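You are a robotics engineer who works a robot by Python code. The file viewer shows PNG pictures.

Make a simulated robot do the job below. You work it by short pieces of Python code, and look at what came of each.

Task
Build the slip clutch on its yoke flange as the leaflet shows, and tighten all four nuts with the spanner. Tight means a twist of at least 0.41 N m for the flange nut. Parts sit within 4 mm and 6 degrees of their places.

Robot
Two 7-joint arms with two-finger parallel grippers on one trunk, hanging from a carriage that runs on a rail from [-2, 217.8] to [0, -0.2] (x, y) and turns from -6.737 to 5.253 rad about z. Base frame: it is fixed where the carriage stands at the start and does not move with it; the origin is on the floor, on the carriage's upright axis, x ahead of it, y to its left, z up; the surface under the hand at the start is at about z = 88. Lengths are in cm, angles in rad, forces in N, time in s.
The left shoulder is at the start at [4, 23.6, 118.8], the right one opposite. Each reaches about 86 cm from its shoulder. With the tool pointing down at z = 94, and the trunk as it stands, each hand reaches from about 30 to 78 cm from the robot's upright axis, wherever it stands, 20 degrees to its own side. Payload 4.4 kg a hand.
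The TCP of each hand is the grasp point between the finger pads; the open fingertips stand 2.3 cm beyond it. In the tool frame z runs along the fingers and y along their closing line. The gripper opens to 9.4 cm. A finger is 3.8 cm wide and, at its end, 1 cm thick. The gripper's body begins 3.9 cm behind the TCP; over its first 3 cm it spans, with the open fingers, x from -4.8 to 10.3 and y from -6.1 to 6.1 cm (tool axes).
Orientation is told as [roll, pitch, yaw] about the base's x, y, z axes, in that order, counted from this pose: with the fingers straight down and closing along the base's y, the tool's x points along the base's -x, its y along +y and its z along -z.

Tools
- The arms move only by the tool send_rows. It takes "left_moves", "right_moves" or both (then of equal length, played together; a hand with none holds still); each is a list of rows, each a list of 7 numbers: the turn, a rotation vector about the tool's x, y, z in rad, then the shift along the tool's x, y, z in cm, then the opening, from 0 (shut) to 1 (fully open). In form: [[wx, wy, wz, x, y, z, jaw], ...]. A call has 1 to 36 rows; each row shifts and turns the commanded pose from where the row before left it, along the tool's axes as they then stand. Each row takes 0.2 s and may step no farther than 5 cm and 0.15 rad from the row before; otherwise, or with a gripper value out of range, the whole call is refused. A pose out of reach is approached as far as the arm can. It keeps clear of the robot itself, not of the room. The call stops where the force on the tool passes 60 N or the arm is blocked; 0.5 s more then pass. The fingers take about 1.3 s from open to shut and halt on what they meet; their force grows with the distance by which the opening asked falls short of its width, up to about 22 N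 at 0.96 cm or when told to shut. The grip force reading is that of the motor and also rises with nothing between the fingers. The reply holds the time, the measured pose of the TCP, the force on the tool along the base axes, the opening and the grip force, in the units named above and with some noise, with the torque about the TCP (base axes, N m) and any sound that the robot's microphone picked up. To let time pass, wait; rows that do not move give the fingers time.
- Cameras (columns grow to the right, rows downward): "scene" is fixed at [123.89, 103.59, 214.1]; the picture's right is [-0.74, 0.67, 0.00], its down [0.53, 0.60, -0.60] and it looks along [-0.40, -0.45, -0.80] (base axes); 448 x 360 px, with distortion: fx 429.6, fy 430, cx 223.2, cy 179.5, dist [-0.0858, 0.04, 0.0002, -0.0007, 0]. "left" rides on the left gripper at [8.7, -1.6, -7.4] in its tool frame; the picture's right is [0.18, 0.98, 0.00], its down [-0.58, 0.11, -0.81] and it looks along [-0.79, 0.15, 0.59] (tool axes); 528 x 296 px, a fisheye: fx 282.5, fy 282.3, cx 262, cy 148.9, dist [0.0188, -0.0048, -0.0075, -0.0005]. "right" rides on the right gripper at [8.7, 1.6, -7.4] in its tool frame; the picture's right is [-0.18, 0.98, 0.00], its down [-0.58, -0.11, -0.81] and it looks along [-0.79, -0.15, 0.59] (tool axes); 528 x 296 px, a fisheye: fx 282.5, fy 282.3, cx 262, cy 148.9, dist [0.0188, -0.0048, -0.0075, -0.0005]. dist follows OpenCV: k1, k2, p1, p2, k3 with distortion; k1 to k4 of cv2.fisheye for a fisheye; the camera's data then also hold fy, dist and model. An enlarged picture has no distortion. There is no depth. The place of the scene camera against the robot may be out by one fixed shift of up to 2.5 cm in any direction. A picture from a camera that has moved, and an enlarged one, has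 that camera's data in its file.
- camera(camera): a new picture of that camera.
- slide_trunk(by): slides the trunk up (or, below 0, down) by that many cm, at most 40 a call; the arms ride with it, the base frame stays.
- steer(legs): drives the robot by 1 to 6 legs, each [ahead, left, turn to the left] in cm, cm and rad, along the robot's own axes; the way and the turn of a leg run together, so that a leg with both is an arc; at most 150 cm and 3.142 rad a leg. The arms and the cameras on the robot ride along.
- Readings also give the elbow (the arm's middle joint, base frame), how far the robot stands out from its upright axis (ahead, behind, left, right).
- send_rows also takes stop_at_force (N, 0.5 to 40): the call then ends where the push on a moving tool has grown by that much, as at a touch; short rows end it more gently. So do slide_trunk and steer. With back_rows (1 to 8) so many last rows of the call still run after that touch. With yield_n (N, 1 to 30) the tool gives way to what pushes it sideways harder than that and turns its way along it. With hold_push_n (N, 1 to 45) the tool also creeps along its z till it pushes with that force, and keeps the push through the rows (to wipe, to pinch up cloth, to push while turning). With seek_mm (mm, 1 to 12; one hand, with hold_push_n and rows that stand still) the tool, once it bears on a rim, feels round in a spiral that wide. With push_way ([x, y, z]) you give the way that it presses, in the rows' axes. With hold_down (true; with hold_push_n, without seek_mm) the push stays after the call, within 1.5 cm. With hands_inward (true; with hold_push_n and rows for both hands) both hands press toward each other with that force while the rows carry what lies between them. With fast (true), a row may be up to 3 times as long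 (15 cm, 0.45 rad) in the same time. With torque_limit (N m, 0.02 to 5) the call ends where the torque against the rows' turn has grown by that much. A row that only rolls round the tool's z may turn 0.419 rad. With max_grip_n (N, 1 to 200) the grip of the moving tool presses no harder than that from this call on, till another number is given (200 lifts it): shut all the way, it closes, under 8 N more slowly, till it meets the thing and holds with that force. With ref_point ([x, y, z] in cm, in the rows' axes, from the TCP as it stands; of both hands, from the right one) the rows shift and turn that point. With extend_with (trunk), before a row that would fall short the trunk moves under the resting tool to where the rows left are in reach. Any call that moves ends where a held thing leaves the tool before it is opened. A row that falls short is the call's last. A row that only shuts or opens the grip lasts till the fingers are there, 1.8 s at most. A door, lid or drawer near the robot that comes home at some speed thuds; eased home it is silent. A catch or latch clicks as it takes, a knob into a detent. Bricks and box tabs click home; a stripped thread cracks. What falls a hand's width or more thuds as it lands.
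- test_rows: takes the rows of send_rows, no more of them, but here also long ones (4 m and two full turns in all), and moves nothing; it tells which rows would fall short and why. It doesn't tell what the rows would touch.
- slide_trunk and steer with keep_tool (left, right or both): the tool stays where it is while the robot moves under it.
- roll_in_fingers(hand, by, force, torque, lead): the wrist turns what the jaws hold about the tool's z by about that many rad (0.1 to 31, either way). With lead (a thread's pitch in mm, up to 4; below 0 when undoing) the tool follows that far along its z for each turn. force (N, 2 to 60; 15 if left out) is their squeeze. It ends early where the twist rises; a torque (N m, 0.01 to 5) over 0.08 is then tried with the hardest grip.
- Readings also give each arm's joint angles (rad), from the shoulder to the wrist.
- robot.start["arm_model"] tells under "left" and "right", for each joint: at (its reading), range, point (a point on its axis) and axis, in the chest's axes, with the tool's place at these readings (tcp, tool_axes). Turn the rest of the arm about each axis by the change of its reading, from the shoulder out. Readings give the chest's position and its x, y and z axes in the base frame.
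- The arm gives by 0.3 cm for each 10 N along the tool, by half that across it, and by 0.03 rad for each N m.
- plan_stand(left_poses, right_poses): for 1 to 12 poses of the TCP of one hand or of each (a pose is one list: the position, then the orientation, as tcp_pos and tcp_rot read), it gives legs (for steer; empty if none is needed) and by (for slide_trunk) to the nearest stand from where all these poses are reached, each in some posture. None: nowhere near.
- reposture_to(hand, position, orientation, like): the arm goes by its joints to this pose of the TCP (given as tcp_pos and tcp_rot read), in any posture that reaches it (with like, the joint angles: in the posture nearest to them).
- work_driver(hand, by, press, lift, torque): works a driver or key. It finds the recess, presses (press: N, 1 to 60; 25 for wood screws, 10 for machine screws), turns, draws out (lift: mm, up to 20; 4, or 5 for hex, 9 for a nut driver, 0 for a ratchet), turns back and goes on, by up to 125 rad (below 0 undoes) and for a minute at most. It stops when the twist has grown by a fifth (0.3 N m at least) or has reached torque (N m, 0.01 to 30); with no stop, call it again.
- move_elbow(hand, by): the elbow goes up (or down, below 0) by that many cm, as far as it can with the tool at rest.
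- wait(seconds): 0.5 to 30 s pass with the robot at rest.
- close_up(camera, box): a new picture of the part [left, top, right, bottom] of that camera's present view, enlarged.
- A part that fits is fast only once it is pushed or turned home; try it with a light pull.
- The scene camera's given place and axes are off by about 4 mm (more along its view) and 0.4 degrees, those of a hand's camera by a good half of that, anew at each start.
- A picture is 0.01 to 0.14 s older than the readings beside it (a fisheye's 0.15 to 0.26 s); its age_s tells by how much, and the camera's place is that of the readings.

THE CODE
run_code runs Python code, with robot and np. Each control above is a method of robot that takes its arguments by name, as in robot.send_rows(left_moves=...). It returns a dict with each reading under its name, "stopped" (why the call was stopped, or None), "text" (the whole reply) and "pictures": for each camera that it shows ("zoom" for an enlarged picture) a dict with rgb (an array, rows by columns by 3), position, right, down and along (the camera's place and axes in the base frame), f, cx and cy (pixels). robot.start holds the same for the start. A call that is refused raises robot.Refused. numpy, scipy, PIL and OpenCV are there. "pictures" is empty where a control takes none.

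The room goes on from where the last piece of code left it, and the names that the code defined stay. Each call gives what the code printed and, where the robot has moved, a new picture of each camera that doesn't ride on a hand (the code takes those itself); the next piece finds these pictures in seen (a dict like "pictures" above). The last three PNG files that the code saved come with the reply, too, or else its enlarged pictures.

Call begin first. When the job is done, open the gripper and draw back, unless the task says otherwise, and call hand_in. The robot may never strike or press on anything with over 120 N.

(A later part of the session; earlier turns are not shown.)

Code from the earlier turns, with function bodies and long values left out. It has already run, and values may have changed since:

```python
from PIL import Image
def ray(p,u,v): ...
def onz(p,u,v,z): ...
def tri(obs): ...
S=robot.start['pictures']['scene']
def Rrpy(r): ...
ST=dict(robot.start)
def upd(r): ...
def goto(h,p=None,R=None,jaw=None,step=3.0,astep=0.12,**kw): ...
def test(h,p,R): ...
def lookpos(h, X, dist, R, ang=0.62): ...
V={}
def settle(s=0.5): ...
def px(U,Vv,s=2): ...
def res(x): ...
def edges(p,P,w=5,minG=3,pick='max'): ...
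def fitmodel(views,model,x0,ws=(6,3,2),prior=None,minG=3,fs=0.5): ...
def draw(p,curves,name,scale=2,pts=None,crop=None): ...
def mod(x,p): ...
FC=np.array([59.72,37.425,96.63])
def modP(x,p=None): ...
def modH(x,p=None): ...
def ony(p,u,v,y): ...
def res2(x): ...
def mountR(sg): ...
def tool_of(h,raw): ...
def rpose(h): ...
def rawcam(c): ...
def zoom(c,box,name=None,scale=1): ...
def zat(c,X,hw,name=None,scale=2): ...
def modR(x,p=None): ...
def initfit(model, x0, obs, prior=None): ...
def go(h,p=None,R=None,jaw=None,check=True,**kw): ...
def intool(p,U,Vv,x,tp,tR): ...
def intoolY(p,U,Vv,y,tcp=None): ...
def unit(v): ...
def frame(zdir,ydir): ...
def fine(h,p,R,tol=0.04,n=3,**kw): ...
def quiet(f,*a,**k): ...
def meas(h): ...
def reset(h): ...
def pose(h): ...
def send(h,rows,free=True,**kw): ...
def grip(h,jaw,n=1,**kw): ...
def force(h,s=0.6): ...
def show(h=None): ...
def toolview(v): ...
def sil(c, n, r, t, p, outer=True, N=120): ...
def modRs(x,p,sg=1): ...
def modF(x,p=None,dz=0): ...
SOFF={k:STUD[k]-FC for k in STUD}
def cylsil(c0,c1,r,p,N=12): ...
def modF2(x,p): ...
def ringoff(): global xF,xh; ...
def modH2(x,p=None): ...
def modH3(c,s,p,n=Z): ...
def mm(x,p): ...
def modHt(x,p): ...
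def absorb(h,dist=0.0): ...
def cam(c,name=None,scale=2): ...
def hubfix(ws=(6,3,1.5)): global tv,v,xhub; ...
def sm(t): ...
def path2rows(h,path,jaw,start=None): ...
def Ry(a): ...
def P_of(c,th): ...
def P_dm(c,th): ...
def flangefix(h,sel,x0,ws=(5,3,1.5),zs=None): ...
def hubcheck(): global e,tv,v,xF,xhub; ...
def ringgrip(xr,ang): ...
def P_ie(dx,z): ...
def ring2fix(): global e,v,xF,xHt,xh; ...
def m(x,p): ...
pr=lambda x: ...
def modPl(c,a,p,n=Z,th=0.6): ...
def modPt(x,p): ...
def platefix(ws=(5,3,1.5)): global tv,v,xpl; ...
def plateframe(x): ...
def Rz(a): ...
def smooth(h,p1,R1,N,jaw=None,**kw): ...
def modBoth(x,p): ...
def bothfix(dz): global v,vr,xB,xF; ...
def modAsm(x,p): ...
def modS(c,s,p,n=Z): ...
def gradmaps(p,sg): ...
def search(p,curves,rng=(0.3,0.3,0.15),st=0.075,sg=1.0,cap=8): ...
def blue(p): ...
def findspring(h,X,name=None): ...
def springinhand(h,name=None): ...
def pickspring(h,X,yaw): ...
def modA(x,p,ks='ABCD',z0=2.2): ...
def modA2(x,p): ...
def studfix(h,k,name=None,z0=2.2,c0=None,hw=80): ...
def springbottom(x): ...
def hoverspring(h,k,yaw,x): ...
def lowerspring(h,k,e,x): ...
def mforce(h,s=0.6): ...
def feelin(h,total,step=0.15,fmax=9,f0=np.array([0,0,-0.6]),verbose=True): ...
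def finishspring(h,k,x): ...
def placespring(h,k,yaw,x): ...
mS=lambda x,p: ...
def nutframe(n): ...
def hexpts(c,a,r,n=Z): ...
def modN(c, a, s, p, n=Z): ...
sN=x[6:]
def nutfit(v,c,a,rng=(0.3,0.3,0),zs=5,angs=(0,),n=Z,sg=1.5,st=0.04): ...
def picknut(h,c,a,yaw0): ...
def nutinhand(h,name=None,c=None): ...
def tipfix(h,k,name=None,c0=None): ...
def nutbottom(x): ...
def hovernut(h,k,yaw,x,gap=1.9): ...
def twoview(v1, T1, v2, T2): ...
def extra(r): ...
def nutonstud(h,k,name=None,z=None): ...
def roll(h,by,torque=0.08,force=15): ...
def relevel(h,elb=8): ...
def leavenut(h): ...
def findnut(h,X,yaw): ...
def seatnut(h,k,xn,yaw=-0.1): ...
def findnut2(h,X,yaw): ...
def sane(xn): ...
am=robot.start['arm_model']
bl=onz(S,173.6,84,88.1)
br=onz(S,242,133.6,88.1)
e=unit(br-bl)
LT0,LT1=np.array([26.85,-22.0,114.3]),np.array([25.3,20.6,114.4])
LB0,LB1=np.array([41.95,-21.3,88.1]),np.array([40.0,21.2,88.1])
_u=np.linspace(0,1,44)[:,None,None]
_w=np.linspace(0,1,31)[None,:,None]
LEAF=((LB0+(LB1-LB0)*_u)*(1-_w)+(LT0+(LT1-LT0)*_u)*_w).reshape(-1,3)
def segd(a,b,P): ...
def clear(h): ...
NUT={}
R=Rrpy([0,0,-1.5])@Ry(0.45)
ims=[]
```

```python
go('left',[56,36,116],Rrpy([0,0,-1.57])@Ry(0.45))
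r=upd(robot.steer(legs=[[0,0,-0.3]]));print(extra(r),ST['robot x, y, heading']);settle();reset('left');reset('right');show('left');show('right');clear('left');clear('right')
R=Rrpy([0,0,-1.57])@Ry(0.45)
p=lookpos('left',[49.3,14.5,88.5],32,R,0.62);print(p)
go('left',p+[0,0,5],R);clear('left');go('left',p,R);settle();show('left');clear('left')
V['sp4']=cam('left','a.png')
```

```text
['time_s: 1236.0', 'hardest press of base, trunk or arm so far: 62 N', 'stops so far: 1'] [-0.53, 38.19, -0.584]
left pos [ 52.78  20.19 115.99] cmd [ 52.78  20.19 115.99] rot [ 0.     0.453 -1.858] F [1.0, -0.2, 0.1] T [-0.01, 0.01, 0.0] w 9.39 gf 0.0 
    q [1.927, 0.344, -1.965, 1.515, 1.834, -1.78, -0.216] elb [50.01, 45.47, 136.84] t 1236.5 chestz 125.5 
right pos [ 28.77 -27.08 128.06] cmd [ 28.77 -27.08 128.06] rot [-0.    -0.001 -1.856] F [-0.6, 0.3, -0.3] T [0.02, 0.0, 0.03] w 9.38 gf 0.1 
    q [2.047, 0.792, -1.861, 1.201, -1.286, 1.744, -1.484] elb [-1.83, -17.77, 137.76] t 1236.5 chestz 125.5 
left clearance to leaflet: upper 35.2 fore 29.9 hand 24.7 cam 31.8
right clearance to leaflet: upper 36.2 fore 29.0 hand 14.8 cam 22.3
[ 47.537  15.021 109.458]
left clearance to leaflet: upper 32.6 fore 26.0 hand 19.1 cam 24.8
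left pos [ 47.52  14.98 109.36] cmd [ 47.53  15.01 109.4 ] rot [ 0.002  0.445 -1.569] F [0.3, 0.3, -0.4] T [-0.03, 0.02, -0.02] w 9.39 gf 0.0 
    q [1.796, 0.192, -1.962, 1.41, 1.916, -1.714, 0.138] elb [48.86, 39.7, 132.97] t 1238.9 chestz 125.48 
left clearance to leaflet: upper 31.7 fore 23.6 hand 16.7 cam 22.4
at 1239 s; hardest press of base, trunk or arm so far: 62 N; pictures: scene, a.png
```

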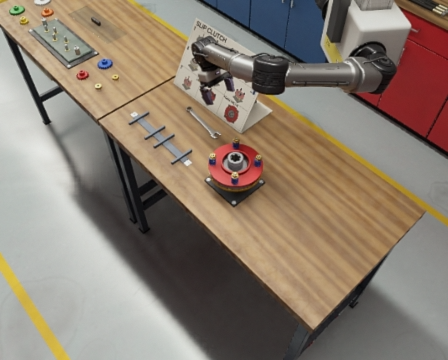

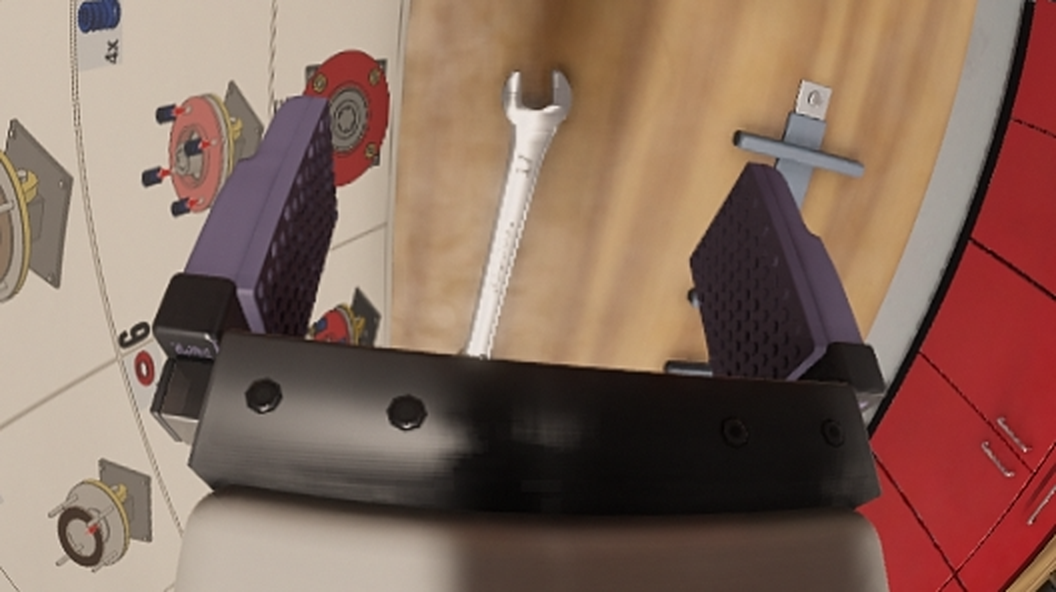

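```python
v=V['sp4'];Xo=onz(v,*px(537,92),88.7);print(Xo)
R=Rrpy([0,0,-1.57])@Ry(0.55)
p=lookpos('left',Xo,21,R,0.62);print(p)
go('left',p,R,step=2);settle();show('left');clear('left')
V['sp5']=zat('left',Xo,42,'a.png')
R=Rrpy([0,0,-1.57])@Ry(0.0)
p=lookpos('left',Xo,21,R,0.8);print(p)
go('left',p+[0,0,4],R,step=2);clear('left');go('left',p,R,step=2);settle();show('left');clear('left')
V['sp6']=zat('left',Xo,42,'b.png')
V['sp7']=cam('left','c.png')
```

```text
[49.658 15.865 88.7  ]
[49.053 13.613 98.687]
left pos [49.01 13.71 98.6 ] cmd [49.03 13.66 98.65] rot [ 0.001  0.547 -1.567] F [-0.8, 0.3, 0.2] T [0.01, -0.01, 0.03] w 9.39 gf 0.0 
    q [1.625, 0.061, -2.096, 1.164, 1.868, -1.665, 0.033] elb [47.21, 34.98, 126.51] t 1241.2 chestz 125.41 
left clearance to leaflet: upper 26.9 fore 19.2 hand 12.7 cam 18.6
[48.528 21.98  95.931]
left clearance to leaflet: upper 36.1 fore 21.4 hand 13.5 cam 20.4
left pos [48.59 21.98 96.12] cmd [48.55 21.99 95.99] rot [ 0.001  0.003 -1.569] F [-0.4, 0.6, 0.0] T [0.01, -0.01, 0.0] w 9.39 gf 0.2 
    q [1.634, 0.529, -2.039, 1.784, 1.531, -1.134, 0.262] elb [53.08, 51.06, 126.18] t 1244.2 chestz 125.41 
left clearance to leaflet: upper 35.7 fore 19.3 hand 11.4 cam 18.5
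at 1244 s; hardest press of base, trunk or arm so far: 62 N; pictures: scene, a.png, b.png, c.png
```

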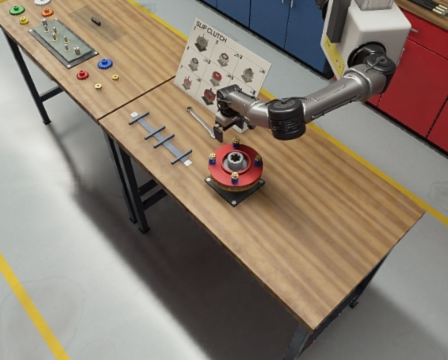

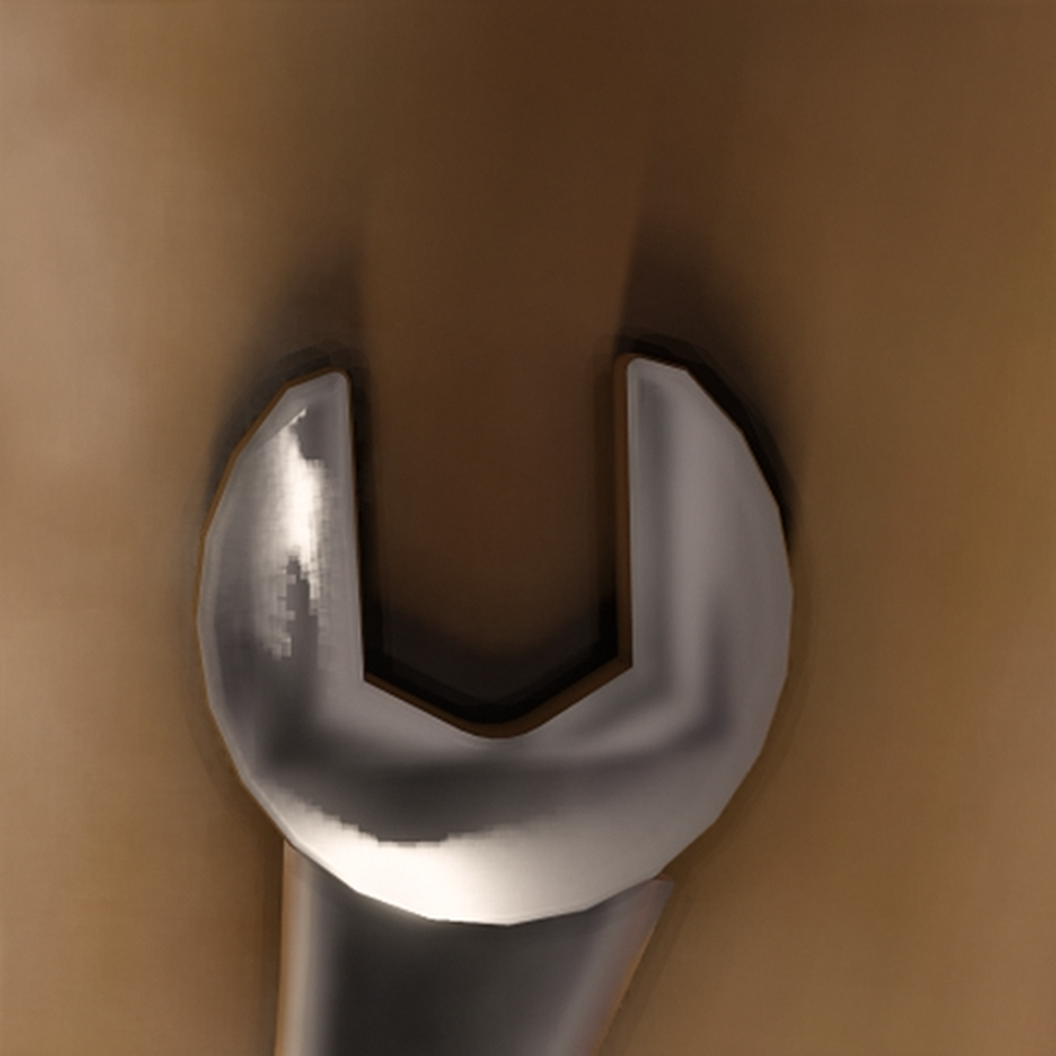

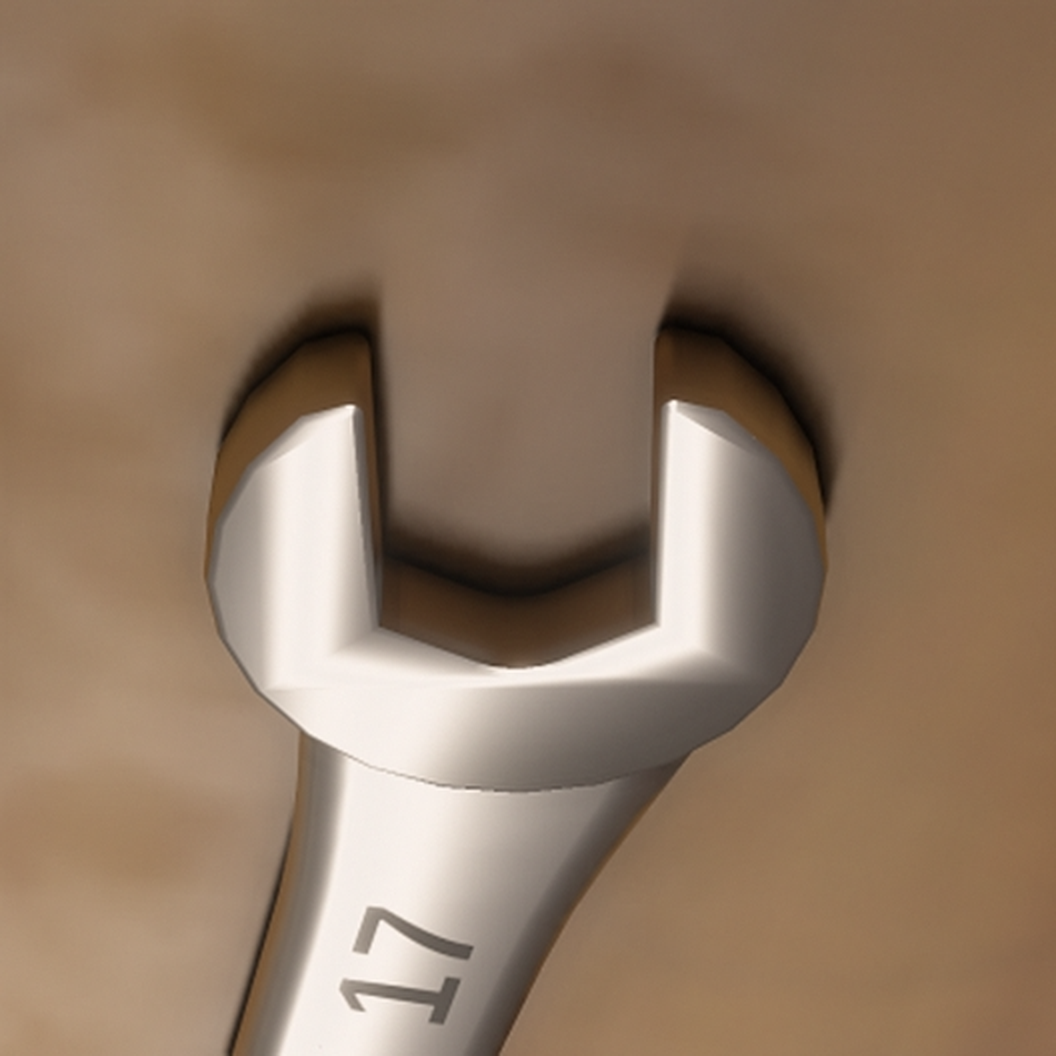

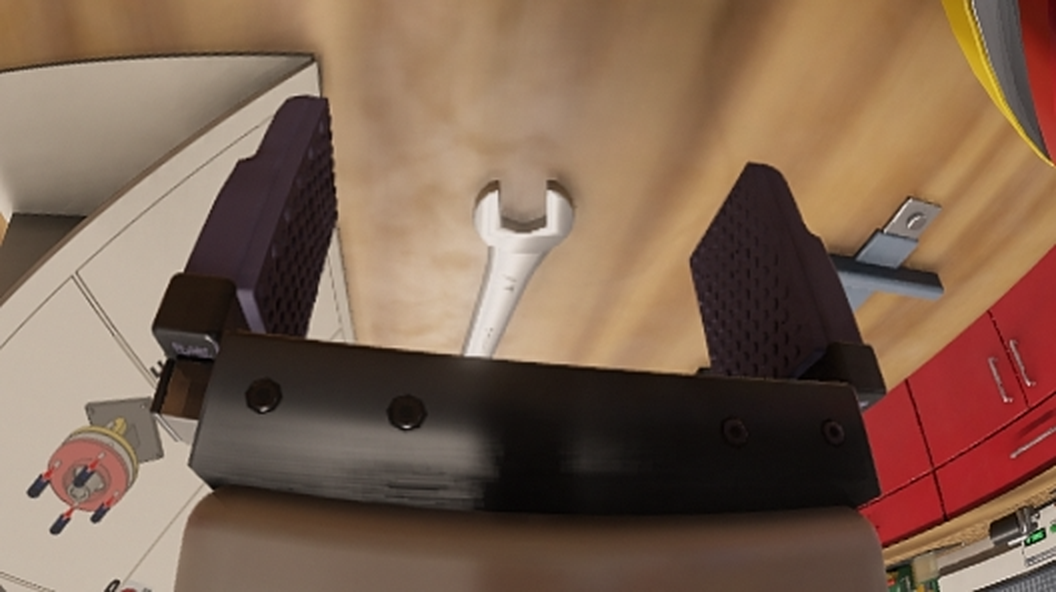

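```python
a=[(349,374),(627,362),(364,680),(633,667),(498,739)];b=[(358,406),(667,404),(379,626),(657,625),(515,668)]
P=[]
for (u,v),(u2,v2) in zip(a,b):
    X,e=tri([(V['sp5'],*px(u,v)),(V['sp6'],*px(u2,v2))]);P.append(X);print(X,np.round(e,3))
P=np.array(P);zt=P[:,2].mean()
for nm,pts in (('sp5',a),('sp6',b)):
    Q=np.array([onz(V[nm],*px(*q),zt) for q in pts]);print(nm,Q[:,:2].round(3).tolist(),'gap tip',np.linalg.norm(Q[0]-Q[1]),'gap root',np.linalg.norm(Q[2]-Q[3]),'len',np.linalg.norm(Q[0]-Q[2]),np.linalg.norm(Q[1]-Q[3]),'dirs',np.arctan2(*(Q[0]-Q[2])[1::-1]),np.arctan2(*(Q[1]-Q[3])[1::-1]))
# thickness
v=V['sp6']
for top,bot in (((379,626),(385,556)),((515,668),(518,597)),((358,406),(367,338)),((667,404),(658,335))):
    X=onz(v,*px(*top),zt);o,d=ray(v,*px(*bot));t=((X-o)[:2]@d[:2])/(d[:2]@d[:2]);print('bottom z',(o+t*d)[2])
go('left',[48.5,17,103],step=2)
R=Rrpy([0,0,-1.57])@Ry(0.45);Xm=np.array([48.9,7.0,88.4])
go('left',lookpos('left',Xm,26,R,0.66),R,step=2);settle();show('left');clear('left')
V['sp8']=zat('left',Xm,85,'a.png');V['sp9']=cam('left','b.png')
```

```text
[48.427 16.767 88.646] [0.048 0.048]
[50.158 17.111 88.642] [0.092 0.092]
[48.802 14.991 88.686] [0.074 0.074]
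[50.502 15.329 88.695] [0.085 0.085]
[49.711 14.756 88.675] [0.078 0.078]
sp5 [[48.377, 16.765], [50.062, 17.101], [48.729, 14.984], [50.42, 15.319], [49.634, 14.749]] gap tip 1.718032769846859 gap root 1.7244144393539962 len 1.814895055360995 1.818548843920665 dirs 1.7658282146916844 1.7693395895320476
sp6 [[48.473, 16.789], [50.245, 17.133], [48.879, 14.972], [50.595, 15.298], [49.791, 14.747]] gap tip 1.8058734943285286 gap root 1.7469033825909939 len 1.8617935399327303 1.8680253867978631 dirs 1.7909346939241448 1.7592593218255972
bottom z 88.05804338958582
bottom z 88.04763551217641
bottom z 88.08526425096242
bottom z 88.07609446683472
  (pose off by [-0.158 -0.138  0.301] [-0.193 -0.039  0.3  ] )
left pos [ 47.41   7.51 103.57] cmd [ 47.43   7.53 103.55] rot [-0.003  0.446 -1.576] F [-0.5, 0.1, -0.3] T [0.0, 0.02, -0.01] w 9.39 gf 0.1 
    q [1.651, -0.044, -1.995, 1.018, 1.878, -1.702, -0.002] elb [44.79, 31.94, 127.52] t 1248.1 chestz 125.75 
left clearance to leaflet: upper 24.7 fore 20.5 hand 13.5 cam 19.3
at 1248 s; hardest press of base, trunk or arm so far: 62 N; pictures: scene, a.png, b.png
```

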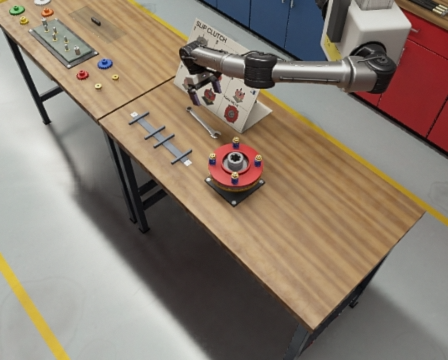

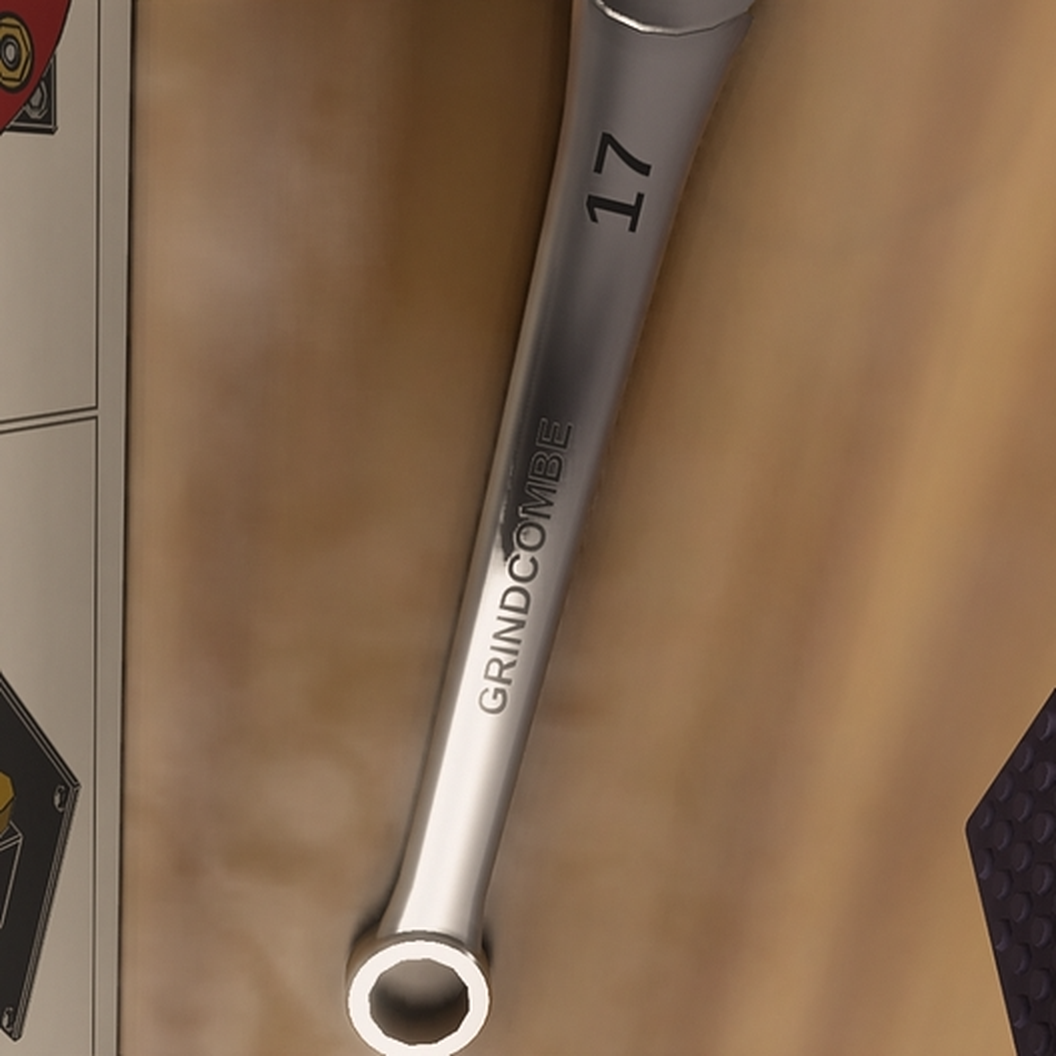

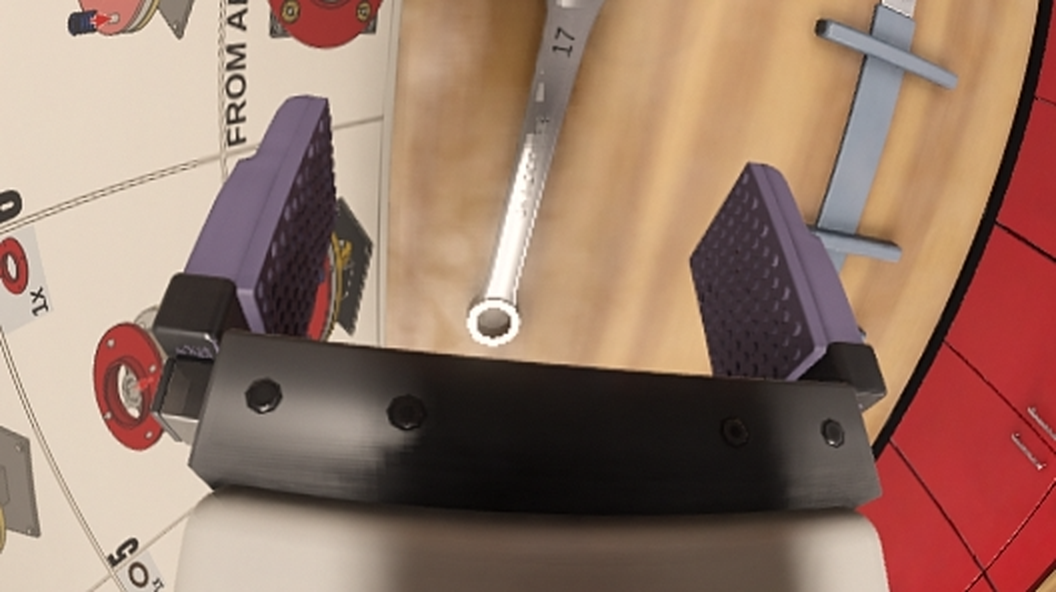

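```python
v=V['sp8']
Lp=[(553,180),(521,320),(484,500),(452,640),(421,790)];Rp=[(677,200),(637,340),(590,520),(552,660),(514,810)]
for z in (88.35,):
    Lw=np.array([onz(v,*px(*q),z) for q in Lp]);Rw=np.array([onz(v,*px(*q),z) for q in Rp])
    print(np.hstack([Lw[:,:2],Rw[:,:2],(Rw-Lw)[:,:1]]))
    cl=np.polyfit(Lw[:,1],Lw[:,0],1);cr=np.polyfit(Rw[:,1],Rw[:,0],1);print(cl,cr)
print('ring',onz(v,*px(419,999),88.9),onz(V['sp3'],*px(680,360),88.9))
print(tri([(v,*px(419,999)),(V['sp3'],*px(680,360))]))
# ring geometry
q=[(663,193),(748,208),(809,266),(837,349),(822,435),(772,500),(693,529),(613,514),(551,461),(521,378),(532,293),(584,224)]
Q=np.array([onz(V['sp3'],*px(*a),88.95) for a in q]);c=Q.mean(0);print(c,np.linalg.norm(Q-c,axis=1))
Image.fromarray(v['rgb']).resize((1584,1584),Image.LANCZOS).crop((500,450,1100,1584)).save('a.png')
```

```text
[[48.578 11.312 50.491 11.342  1.913]
 [48.432  9.302 50.294  9.29   1.862]
 [48.293  6.483 50.089  6.412  1.796]
 [48.12   4.064 49.889  3.946  1.769]
 [47.976  1.236 49.703  1.062  1.728]]
[ 0.06  47.894] [ 0.076 49.605]
ring [48.474 -2.78  88.9  ] [48.155 -2.862 88.9  ]
(array([48.314, -2.803, 88.963]), [0.16388323322331466, 0.16388323322331047])
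[48.145 -2.882 88.95 ] [0.98  0.986 0.976 0.98  0.984 0.994 0.984 0.983 0.986 0.983 0.99  0.987]
at 1248 s; hardest press of base, trunk or arm so far: 62 N; pictures: a.png
```

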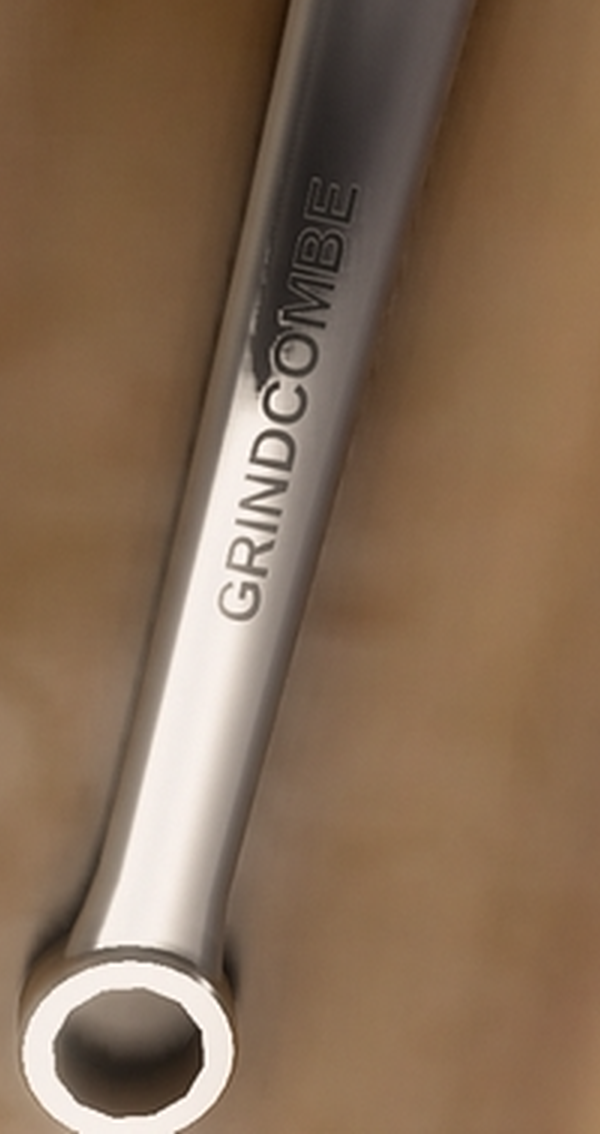

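```python
SPY=-1.639;SPP=np.array([49.22,7.2,90.35]);Rs=Rrpy([0,0,SPY])
go('left',SPP+[0,0,10],Rs,jaw=0.45,step=2);settle();clear('left')
go('left',SPP+[0,0,6],Rs,step=2);clear('left')
go('left',SPP+[0,0,2.5],Rs,step=1.5);settle();clear('left');show('left')
p,R=pose('left');goto('left',SPP+[0,0,1.0],Rs,step=1);settle();show('left');clear('left')
v=cam('left','a.png');V['sp10']=v
print(mforce('left',1.0))
```

```text
left clearance to leaflet: upper 29.3 fore 21.4 hand 13.5 cam 18.2
left clearance to leaflet: upper 28.0 fore 19.7 hand 11.7 cam 16.5
left clearance to leaflet: upper 27.3 fore 17.8 hand 9.7 cam 14.6
left pos [49.17  7.31 92.79] cmd [49.2   7.22 92.83] rot [-0.005 -0.002 -1.641] F [-0.2, 0.2, 0.7] T [0.02, 0.01, 0.01] w 4.22 gf 0.0 
    q [1.491, 0.145, -1.946, 1.211, 1.637, -1.18, 0.007] elb [48.31, 37.55, 121.14] t 1252.2 chestz 125.33 
left pos [49.15  7.09 91.17] cmd [49.21  7.19 91.3 ] rot [-0.005 -0.001 -1.64 ] F [-0.2, 0.1, 0.3] T [0.02, 0.0, 0.0] w 4.22 gf 0.1 
    q [1.471, 0.129, -1.97, 1.178, 1.642, -1.152, -0.007] elb [48.01, 36.94, 120.56] t 1253.5 chestz 125.45 
left clearance to leaflet: upper 26.7 fore 17.0 hand 9.0 cam 13.8
[-0.32 -0.07  0.02]
at 1255 s; hardest press of base, trunk or arm so far: 62 N; pictures: scene, a.png
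```

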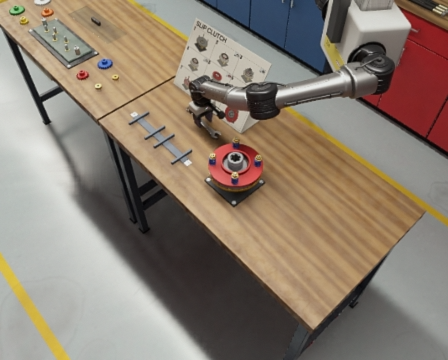

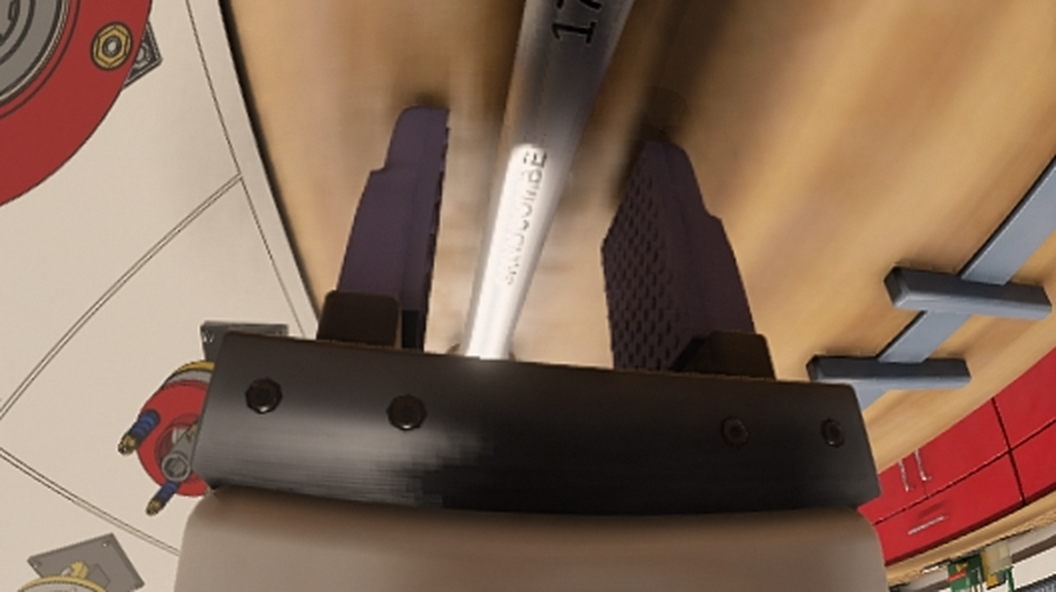

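```python
grip('left',0.30)
goto('left',SPP+[0,0,0.4],Rs,step=0.3,free=False);print(mforce('left'),ST['left_tcp_pos'])
for i in range(10):
    p,R=pose('left');goto('left',p+[0,0,-0.1],free=False);F=mforce('left');print(np.round(pose('left')[0][2],2),F,ST['left_tcp_pos'])
    if F[2]>1.5: break
```

```text
[-0.38 -0.07  0.11] [49.23, 7.27, 90.67]
90.65 [ 0.01 -0.01 -0.11] [49.1, 7.29, 90.57]
90.55 [-0.15  0.03 -0.16] [49.14, 7.32, 90.48]
90.45 [ 0.03 -0.06 -0.32] [49.24, 7.19, 90.42]
90.35 [0.57 0.08 0.59] [49.23, 7.19, 90.25]
90.25 [-0.21  1.08  2.76] [49.24, 7.19, 90.25]
at 1262 s; hardest press of base, trunk or arm so far: 62 N; pictures: scene
```

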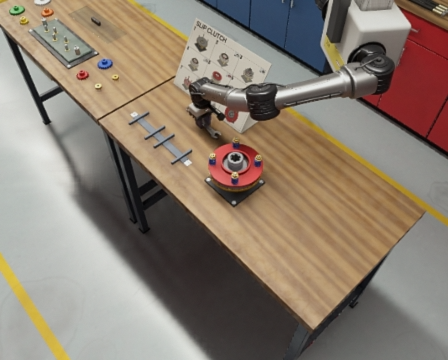

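```python
p,R=pose('left');goto('left',p+[0,0,0.13],free=False);print(mforce('left'),ST['left_tcp_pos'])
grip('left',0.23);print(mforce('left'))
p,R=pose('left');send('left',[[0,0,0,0,0,0,0.0]],free=False,max_grip_n=200);print(mforce('left',1.0));show('left')
GRASP=(pose('left')[0].copy(),pose('left')[1].copy());V['sp11']=cam('left','a.png')
smooth('left',p+[0,0,2],R,10,free=False);print(mforce('left',1.5));show('left')
V['sp12']=cam('left','b.png')
z=zoom('scene',[175,90,245,150],'c.png',2)
```

```text
[-0.09 -0.06  0.55] [49.17, 7.14, 90.29]
[0.1  0.17 0.09]
[-0.35 -0.25  0.16]
left pos [49.15  7.18 90.28] cmd [49.22  7.2  90.38] rot [ 0.002  0.005 -1.641] F [-0.1, -0.4, 0.3] T [-0.04, 0.02, -0.02] w 1.77 gf 22.0 
    q [1.456, 0.122, -1.974, 1.162, 1.628, -1.148, -0.009] elb [47.85, 37.08, 120.06] t 1266.3 chestz 125.45 
[-0.06 -0.28 -1.28]
left pos [49.3   7.18 92.34] cmd [49.22  7.2  92.38] rot [ 0.002  0.005 -1.641] F [0.3, -0.1, -1.0] T [0.0, -0.02, -0.01] w 1.77 gf 21.9 
    q [1.484, 0.136, -1.957, 1.192, 1.637, -1.176, 0.002] elb [48.28, 37.1, 121.15] t 1270.1 chestz 125.45
at 1270 s; hardest press of base, trunk or arm so far: 62 N; pictures: scene, a.png, b.png, c.png
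```

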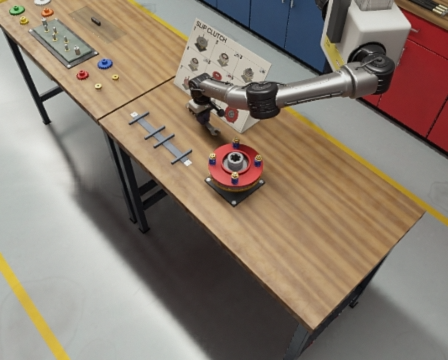

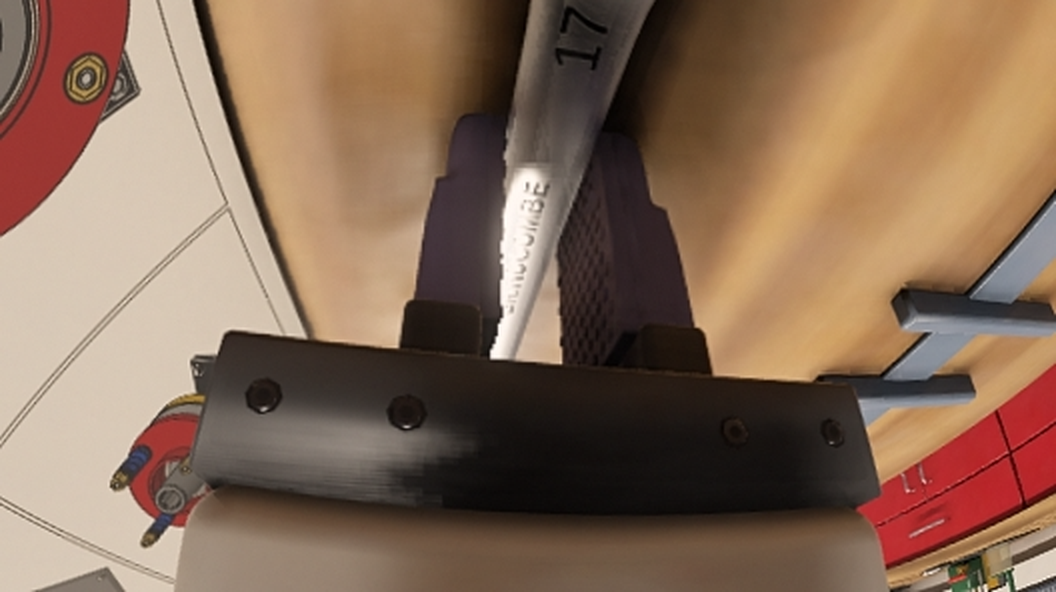

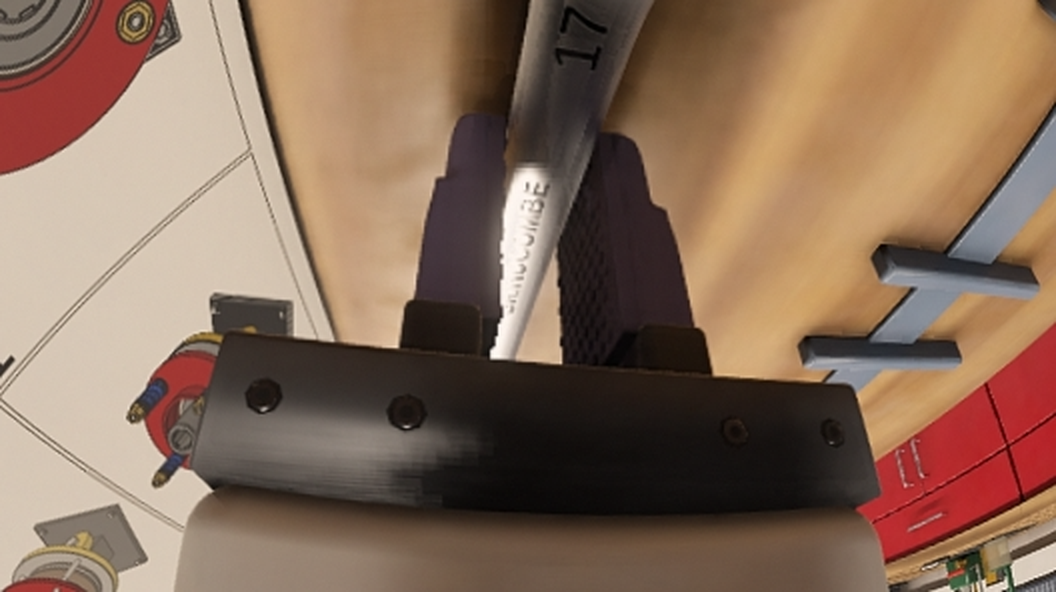

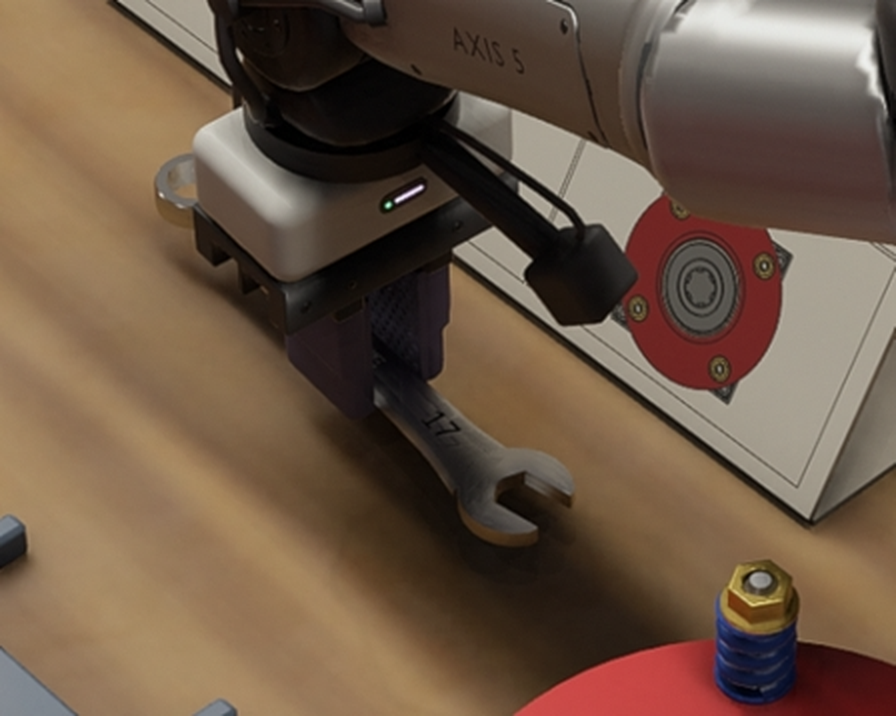

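```python
p,R=pose('left')
smooth('left',[50,8,108],R,30);show('left');clear('left')
r=upd(robot.slide_trunk(by=5));settle();reset('left');reset('right')
r=upd(robot.steer(legs=[[0,0,0.28]]));print(extra(r),ST['robot x, y, heading']);settle();reset('left');reset('right');clear('left');clear('right')
hd=ST['robot x, y, heading'][2];dy=-13
r=upd(robot.steer(legs=[[dy*np.sin(hd),dy*np.cos(hd),0]]));print(extra(r),ST['robot x, y, heading']);settle();reset('left');reset('right');show('left');show('right');clear('left');clear('right')
v=cam('left','a.png')
```

```text
left pos [ 49.88   8.07 107.74] cmd [ 49.94   8.03 107.88] rot [ 0.001  0.005 -1.64 ] F [0.7, 0.3, -1.7] T [-0.03, 0.0, -0.02] w 1.77 gf 22.1 
    q [1.721, 0.22, -1.859, 1.339, 1.775, -1.365, 0.017] elb [49.5, 40.03, 130.3] t 1276.4 chestz 125.62 
left clearance to leaflet: upper 31.3 fore 25.7 hand 17.7 cam 22.6
['time_s: 1279.6', 'hardest press of base, trunk or arm so far: 62 N', 'stops so far: 1'] [-0.41, 38.77, -0.294]
left clearance to leaflet: upper 40.7 fore 34.3 hand 26.6 cam 30.9
right clearance to leaflet: upper 30.3 fore 30.3 hand 26.9 cam 33.2
['time_s: 1281.8', 'hardest press of base, trunk or arm so far: 62 N', 'stops so far: 1'] [0.22, 24.96, -0.301]
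left pos [ 56.59   9.78 112.85] cmd [ 56.59   9.78 112.85] rot [ 0.002  0.005 -1.357] F [0.5, -0.4, -1.7] T [-0.02, 0.01, 0.01] w 1.77 gf 21.9 
    q [1.731, 0.218, -1.869, 1.339, 1.787, -1.36, 0.014] elb [47.2, 40.25, 135.47] t 1282.4 chestz 130.34 
right pos [ 46.03 -29.84 133.07] cmd [ 46.03 -29.84 133.07] rot [ 0.001 -0.002 -1.574] F [0.1, 0.5, -0.2] T [0.02, 0.03, -0.02] w 9.38 gf 0.0 
    q [2.051, 0.791, -1.862, 1.197, -1.285, 1.745, -1.485] elb [14.16, -29.54, 142.8] t 1282.4 chestz 130.34 
left clearance to leaflet: upper 29.3 fore 32.3 hand 26.1 cam 28.6
right clearance to leaflet: upper 30.5 fore 31.4 hand 28.0 cam 32.9
at 1282 s; hardest press of base, trunk or arm so far: 62 N; pictures: scene, a.png
```

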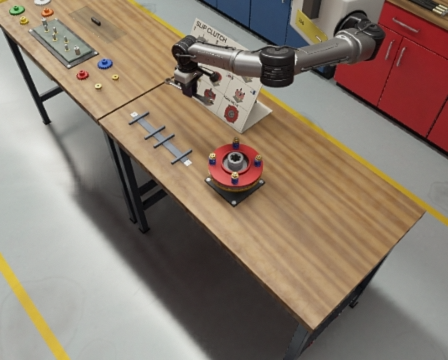

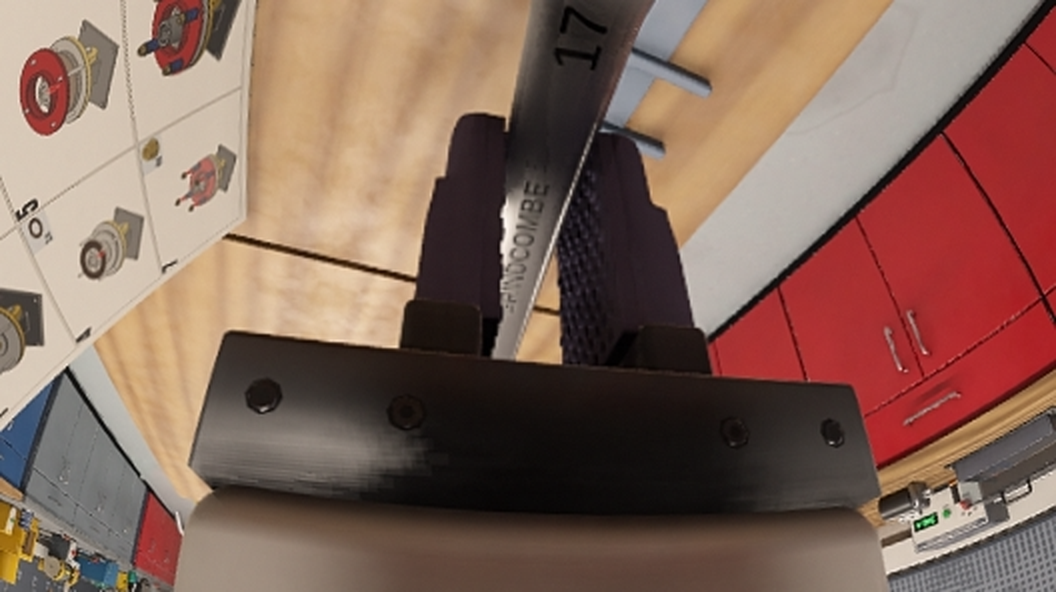

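```python
SEAT=np.array([8.45,-0.25,1.96]);JA=0.264
NC={k:np.array([*(FC+SOFF[k])[:2],102.4]) for k in 'ABCD'}
NA={'A':0.548,'B':0.276,'C':0.596,'D':0.705}
RG=Rrpy([0,0,0]).T@Rrpy([0,0,0])
def jd(psi): a=psi+np.pi+JA;return np.array([np.cos(a),np.sin(a),0])
def sppose(k,psi,back=0,dz=0,side=0):
    R=Rrpy([0,0,psi]);d=jd(psi);n=np.array([-d[1],d[0],0])
    return NC[k]-back*d+side*n+[0,0,dz]-R@SEAT,R
p,R=sppose('D',0.441,4,6);print(p,test('left',p,R))
for psi in (0.441,-0.6,-1.65): print(test('left',*sppose('D',psi,0,0)))
smooth('left',p,R,36);show('left');clear('left')
Ro=Rrpy([0,0,-1.75])@Ry(1.15);po=lookpos('right',NC['D']+[2,0,0],28,Ro,0.62);print(po,test('right',po,Ro))
```

```text
[ 75.812  38.479 110.36 ] every row is in reach
every row is in reach
every row is in reach
every row is in reach
left pos [ 75.64  38.38 110.32] cmd [ 75.65  38.39 110.32] rot [0.004 0.002 0.444] F [0.0, 0.3, -1.0] T [0.02, 0.01, 0.0] w 1.77 gf 22.1 
    q [1.67, 0.562, -1.979, 0.892, 1.864, -1.356, 1.021] elb [47.5, 53.24, 132.69] t 1289.8 chestz 130.67 
left clearance to leaflet: upper 32.6 fore 43.5 hand 45.3 cam 40.6
[ 66.579  20.928 115.35 ] every row is in reach
at 1290 s; hardest press of base, trunk or arm so far: 62 N; pictures: scene
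```

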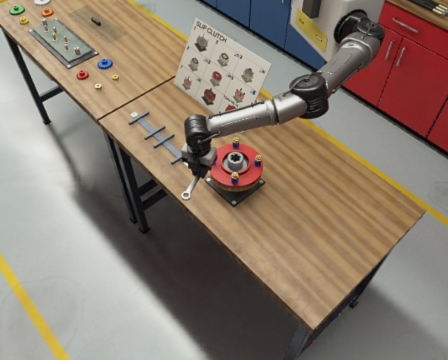

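```python
p0,R0=pose('right')
go('right',[58,-10,130],Rrpy([0,0,-1.7])@Ry(0.6));show('right');clear('right')
go('right',po+[-2,-10,7],Ro);show('right');clear('right')
go('right',po+[0,-1,1],Ro,step=2);settle();show('right');clear('right')
v=cam('right','a.png')
p,R=sppose('D',0.441,3.4,1.5);smooth('left',p,R,12);settle();show('left')
v=zat('right',NC['D']+[1.5,1,0.5],55,'b.png')
z=zat('scene',NC['D']+[1.5,1,0.5],28,'c.png')
```

```text
right pos [ 57.79  -9.97 130.2 ] cmd [ 57.82  -9.97 130.18] rot [ 0.521  0.299 -2.171] F [-0.2, 0.2, -1.2] T [0.03, 0.02, 0.0] w 9.38 gf 0.1 
    q [2.058, 0.565, -1.946, 1.536, -1.59, 1.058, 0.838] elb [19.94, -24.32, 144.96] t 1293.9 chestz 130.28 
right clearance to leaflet: upper 29.4 fore 30.3 hand 34.9 cam 42.4
  (pose off by [-8.537 -1.874 -5.694] [-8.481 -1.875 -5.841] )
right pos [ 56.1    9.05 116.51] cmd [ 56.47   9.14 116.77] rot [ 0.785  0.448 -0.159] F [-0.4, 0.5, 0.3] T [0.02, 0.0, -0.04] w 9.38 gf 0.1 
    q [1.422, 0.283, -1.415, 1.107, -0.888, 1.393, -1.325] elb [29.27, -16.28, 126.16] t 1298.3 chestz 131.11 
right clearance to leaflet: upper 12.1 fore 12.1 hand 27.5 cam 37.8
  (pose off by [-5.563  2.615  3.8  ] [-5.523  2.546  3.822] )
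right pos [ 60.97  22.49 120.18] cmd [ 61.37  22.33 119.95] rot [ 1.26   0.133 -0.018] F [0.1, 1.1, 0.4] T [0.01, 0.01, 0.01] w 9.38 gf 0.0 
    q [1.299, 0.017, -1.185, 0.934, -0.853, 1.136, -1.679] elb [32.27, -6.76, 122.18] t 1301.3 chestz 131.11 
right clearance to leaflet: upper 9.1 fore 9.9 hand 34.0 cam 40.7
Traceback (most recent call last):
  File "code135", line 6, in <module>
    p,R=sppose('D',0.441,3.4,1.5);smooth('left',p,R,12);settle();show('left')
                                  ~~~~~~^^^^^^^^^^^^^^^
  File "code74", line 14, in smooth
    return send(h,path2rows(h,path,JAW[h] if jaw is None else jaw),**kw)
  File "code33", line 16, in send
    ch=rows[i:i+36];r=upd(robot.send_rows(**{h+'_moves':ch},**kw));JAW[h]=ch[-1][6]
                          ~~~~~~~~~~~~~~~^^^^^^^^^^^^^^^^^^^^^^^^
Refused: row 4 steps farther than a row can; nothing moved
at 1301 s; hardest press of base, trunk or arm so far: 62 N; pictures: scene, a.png
```

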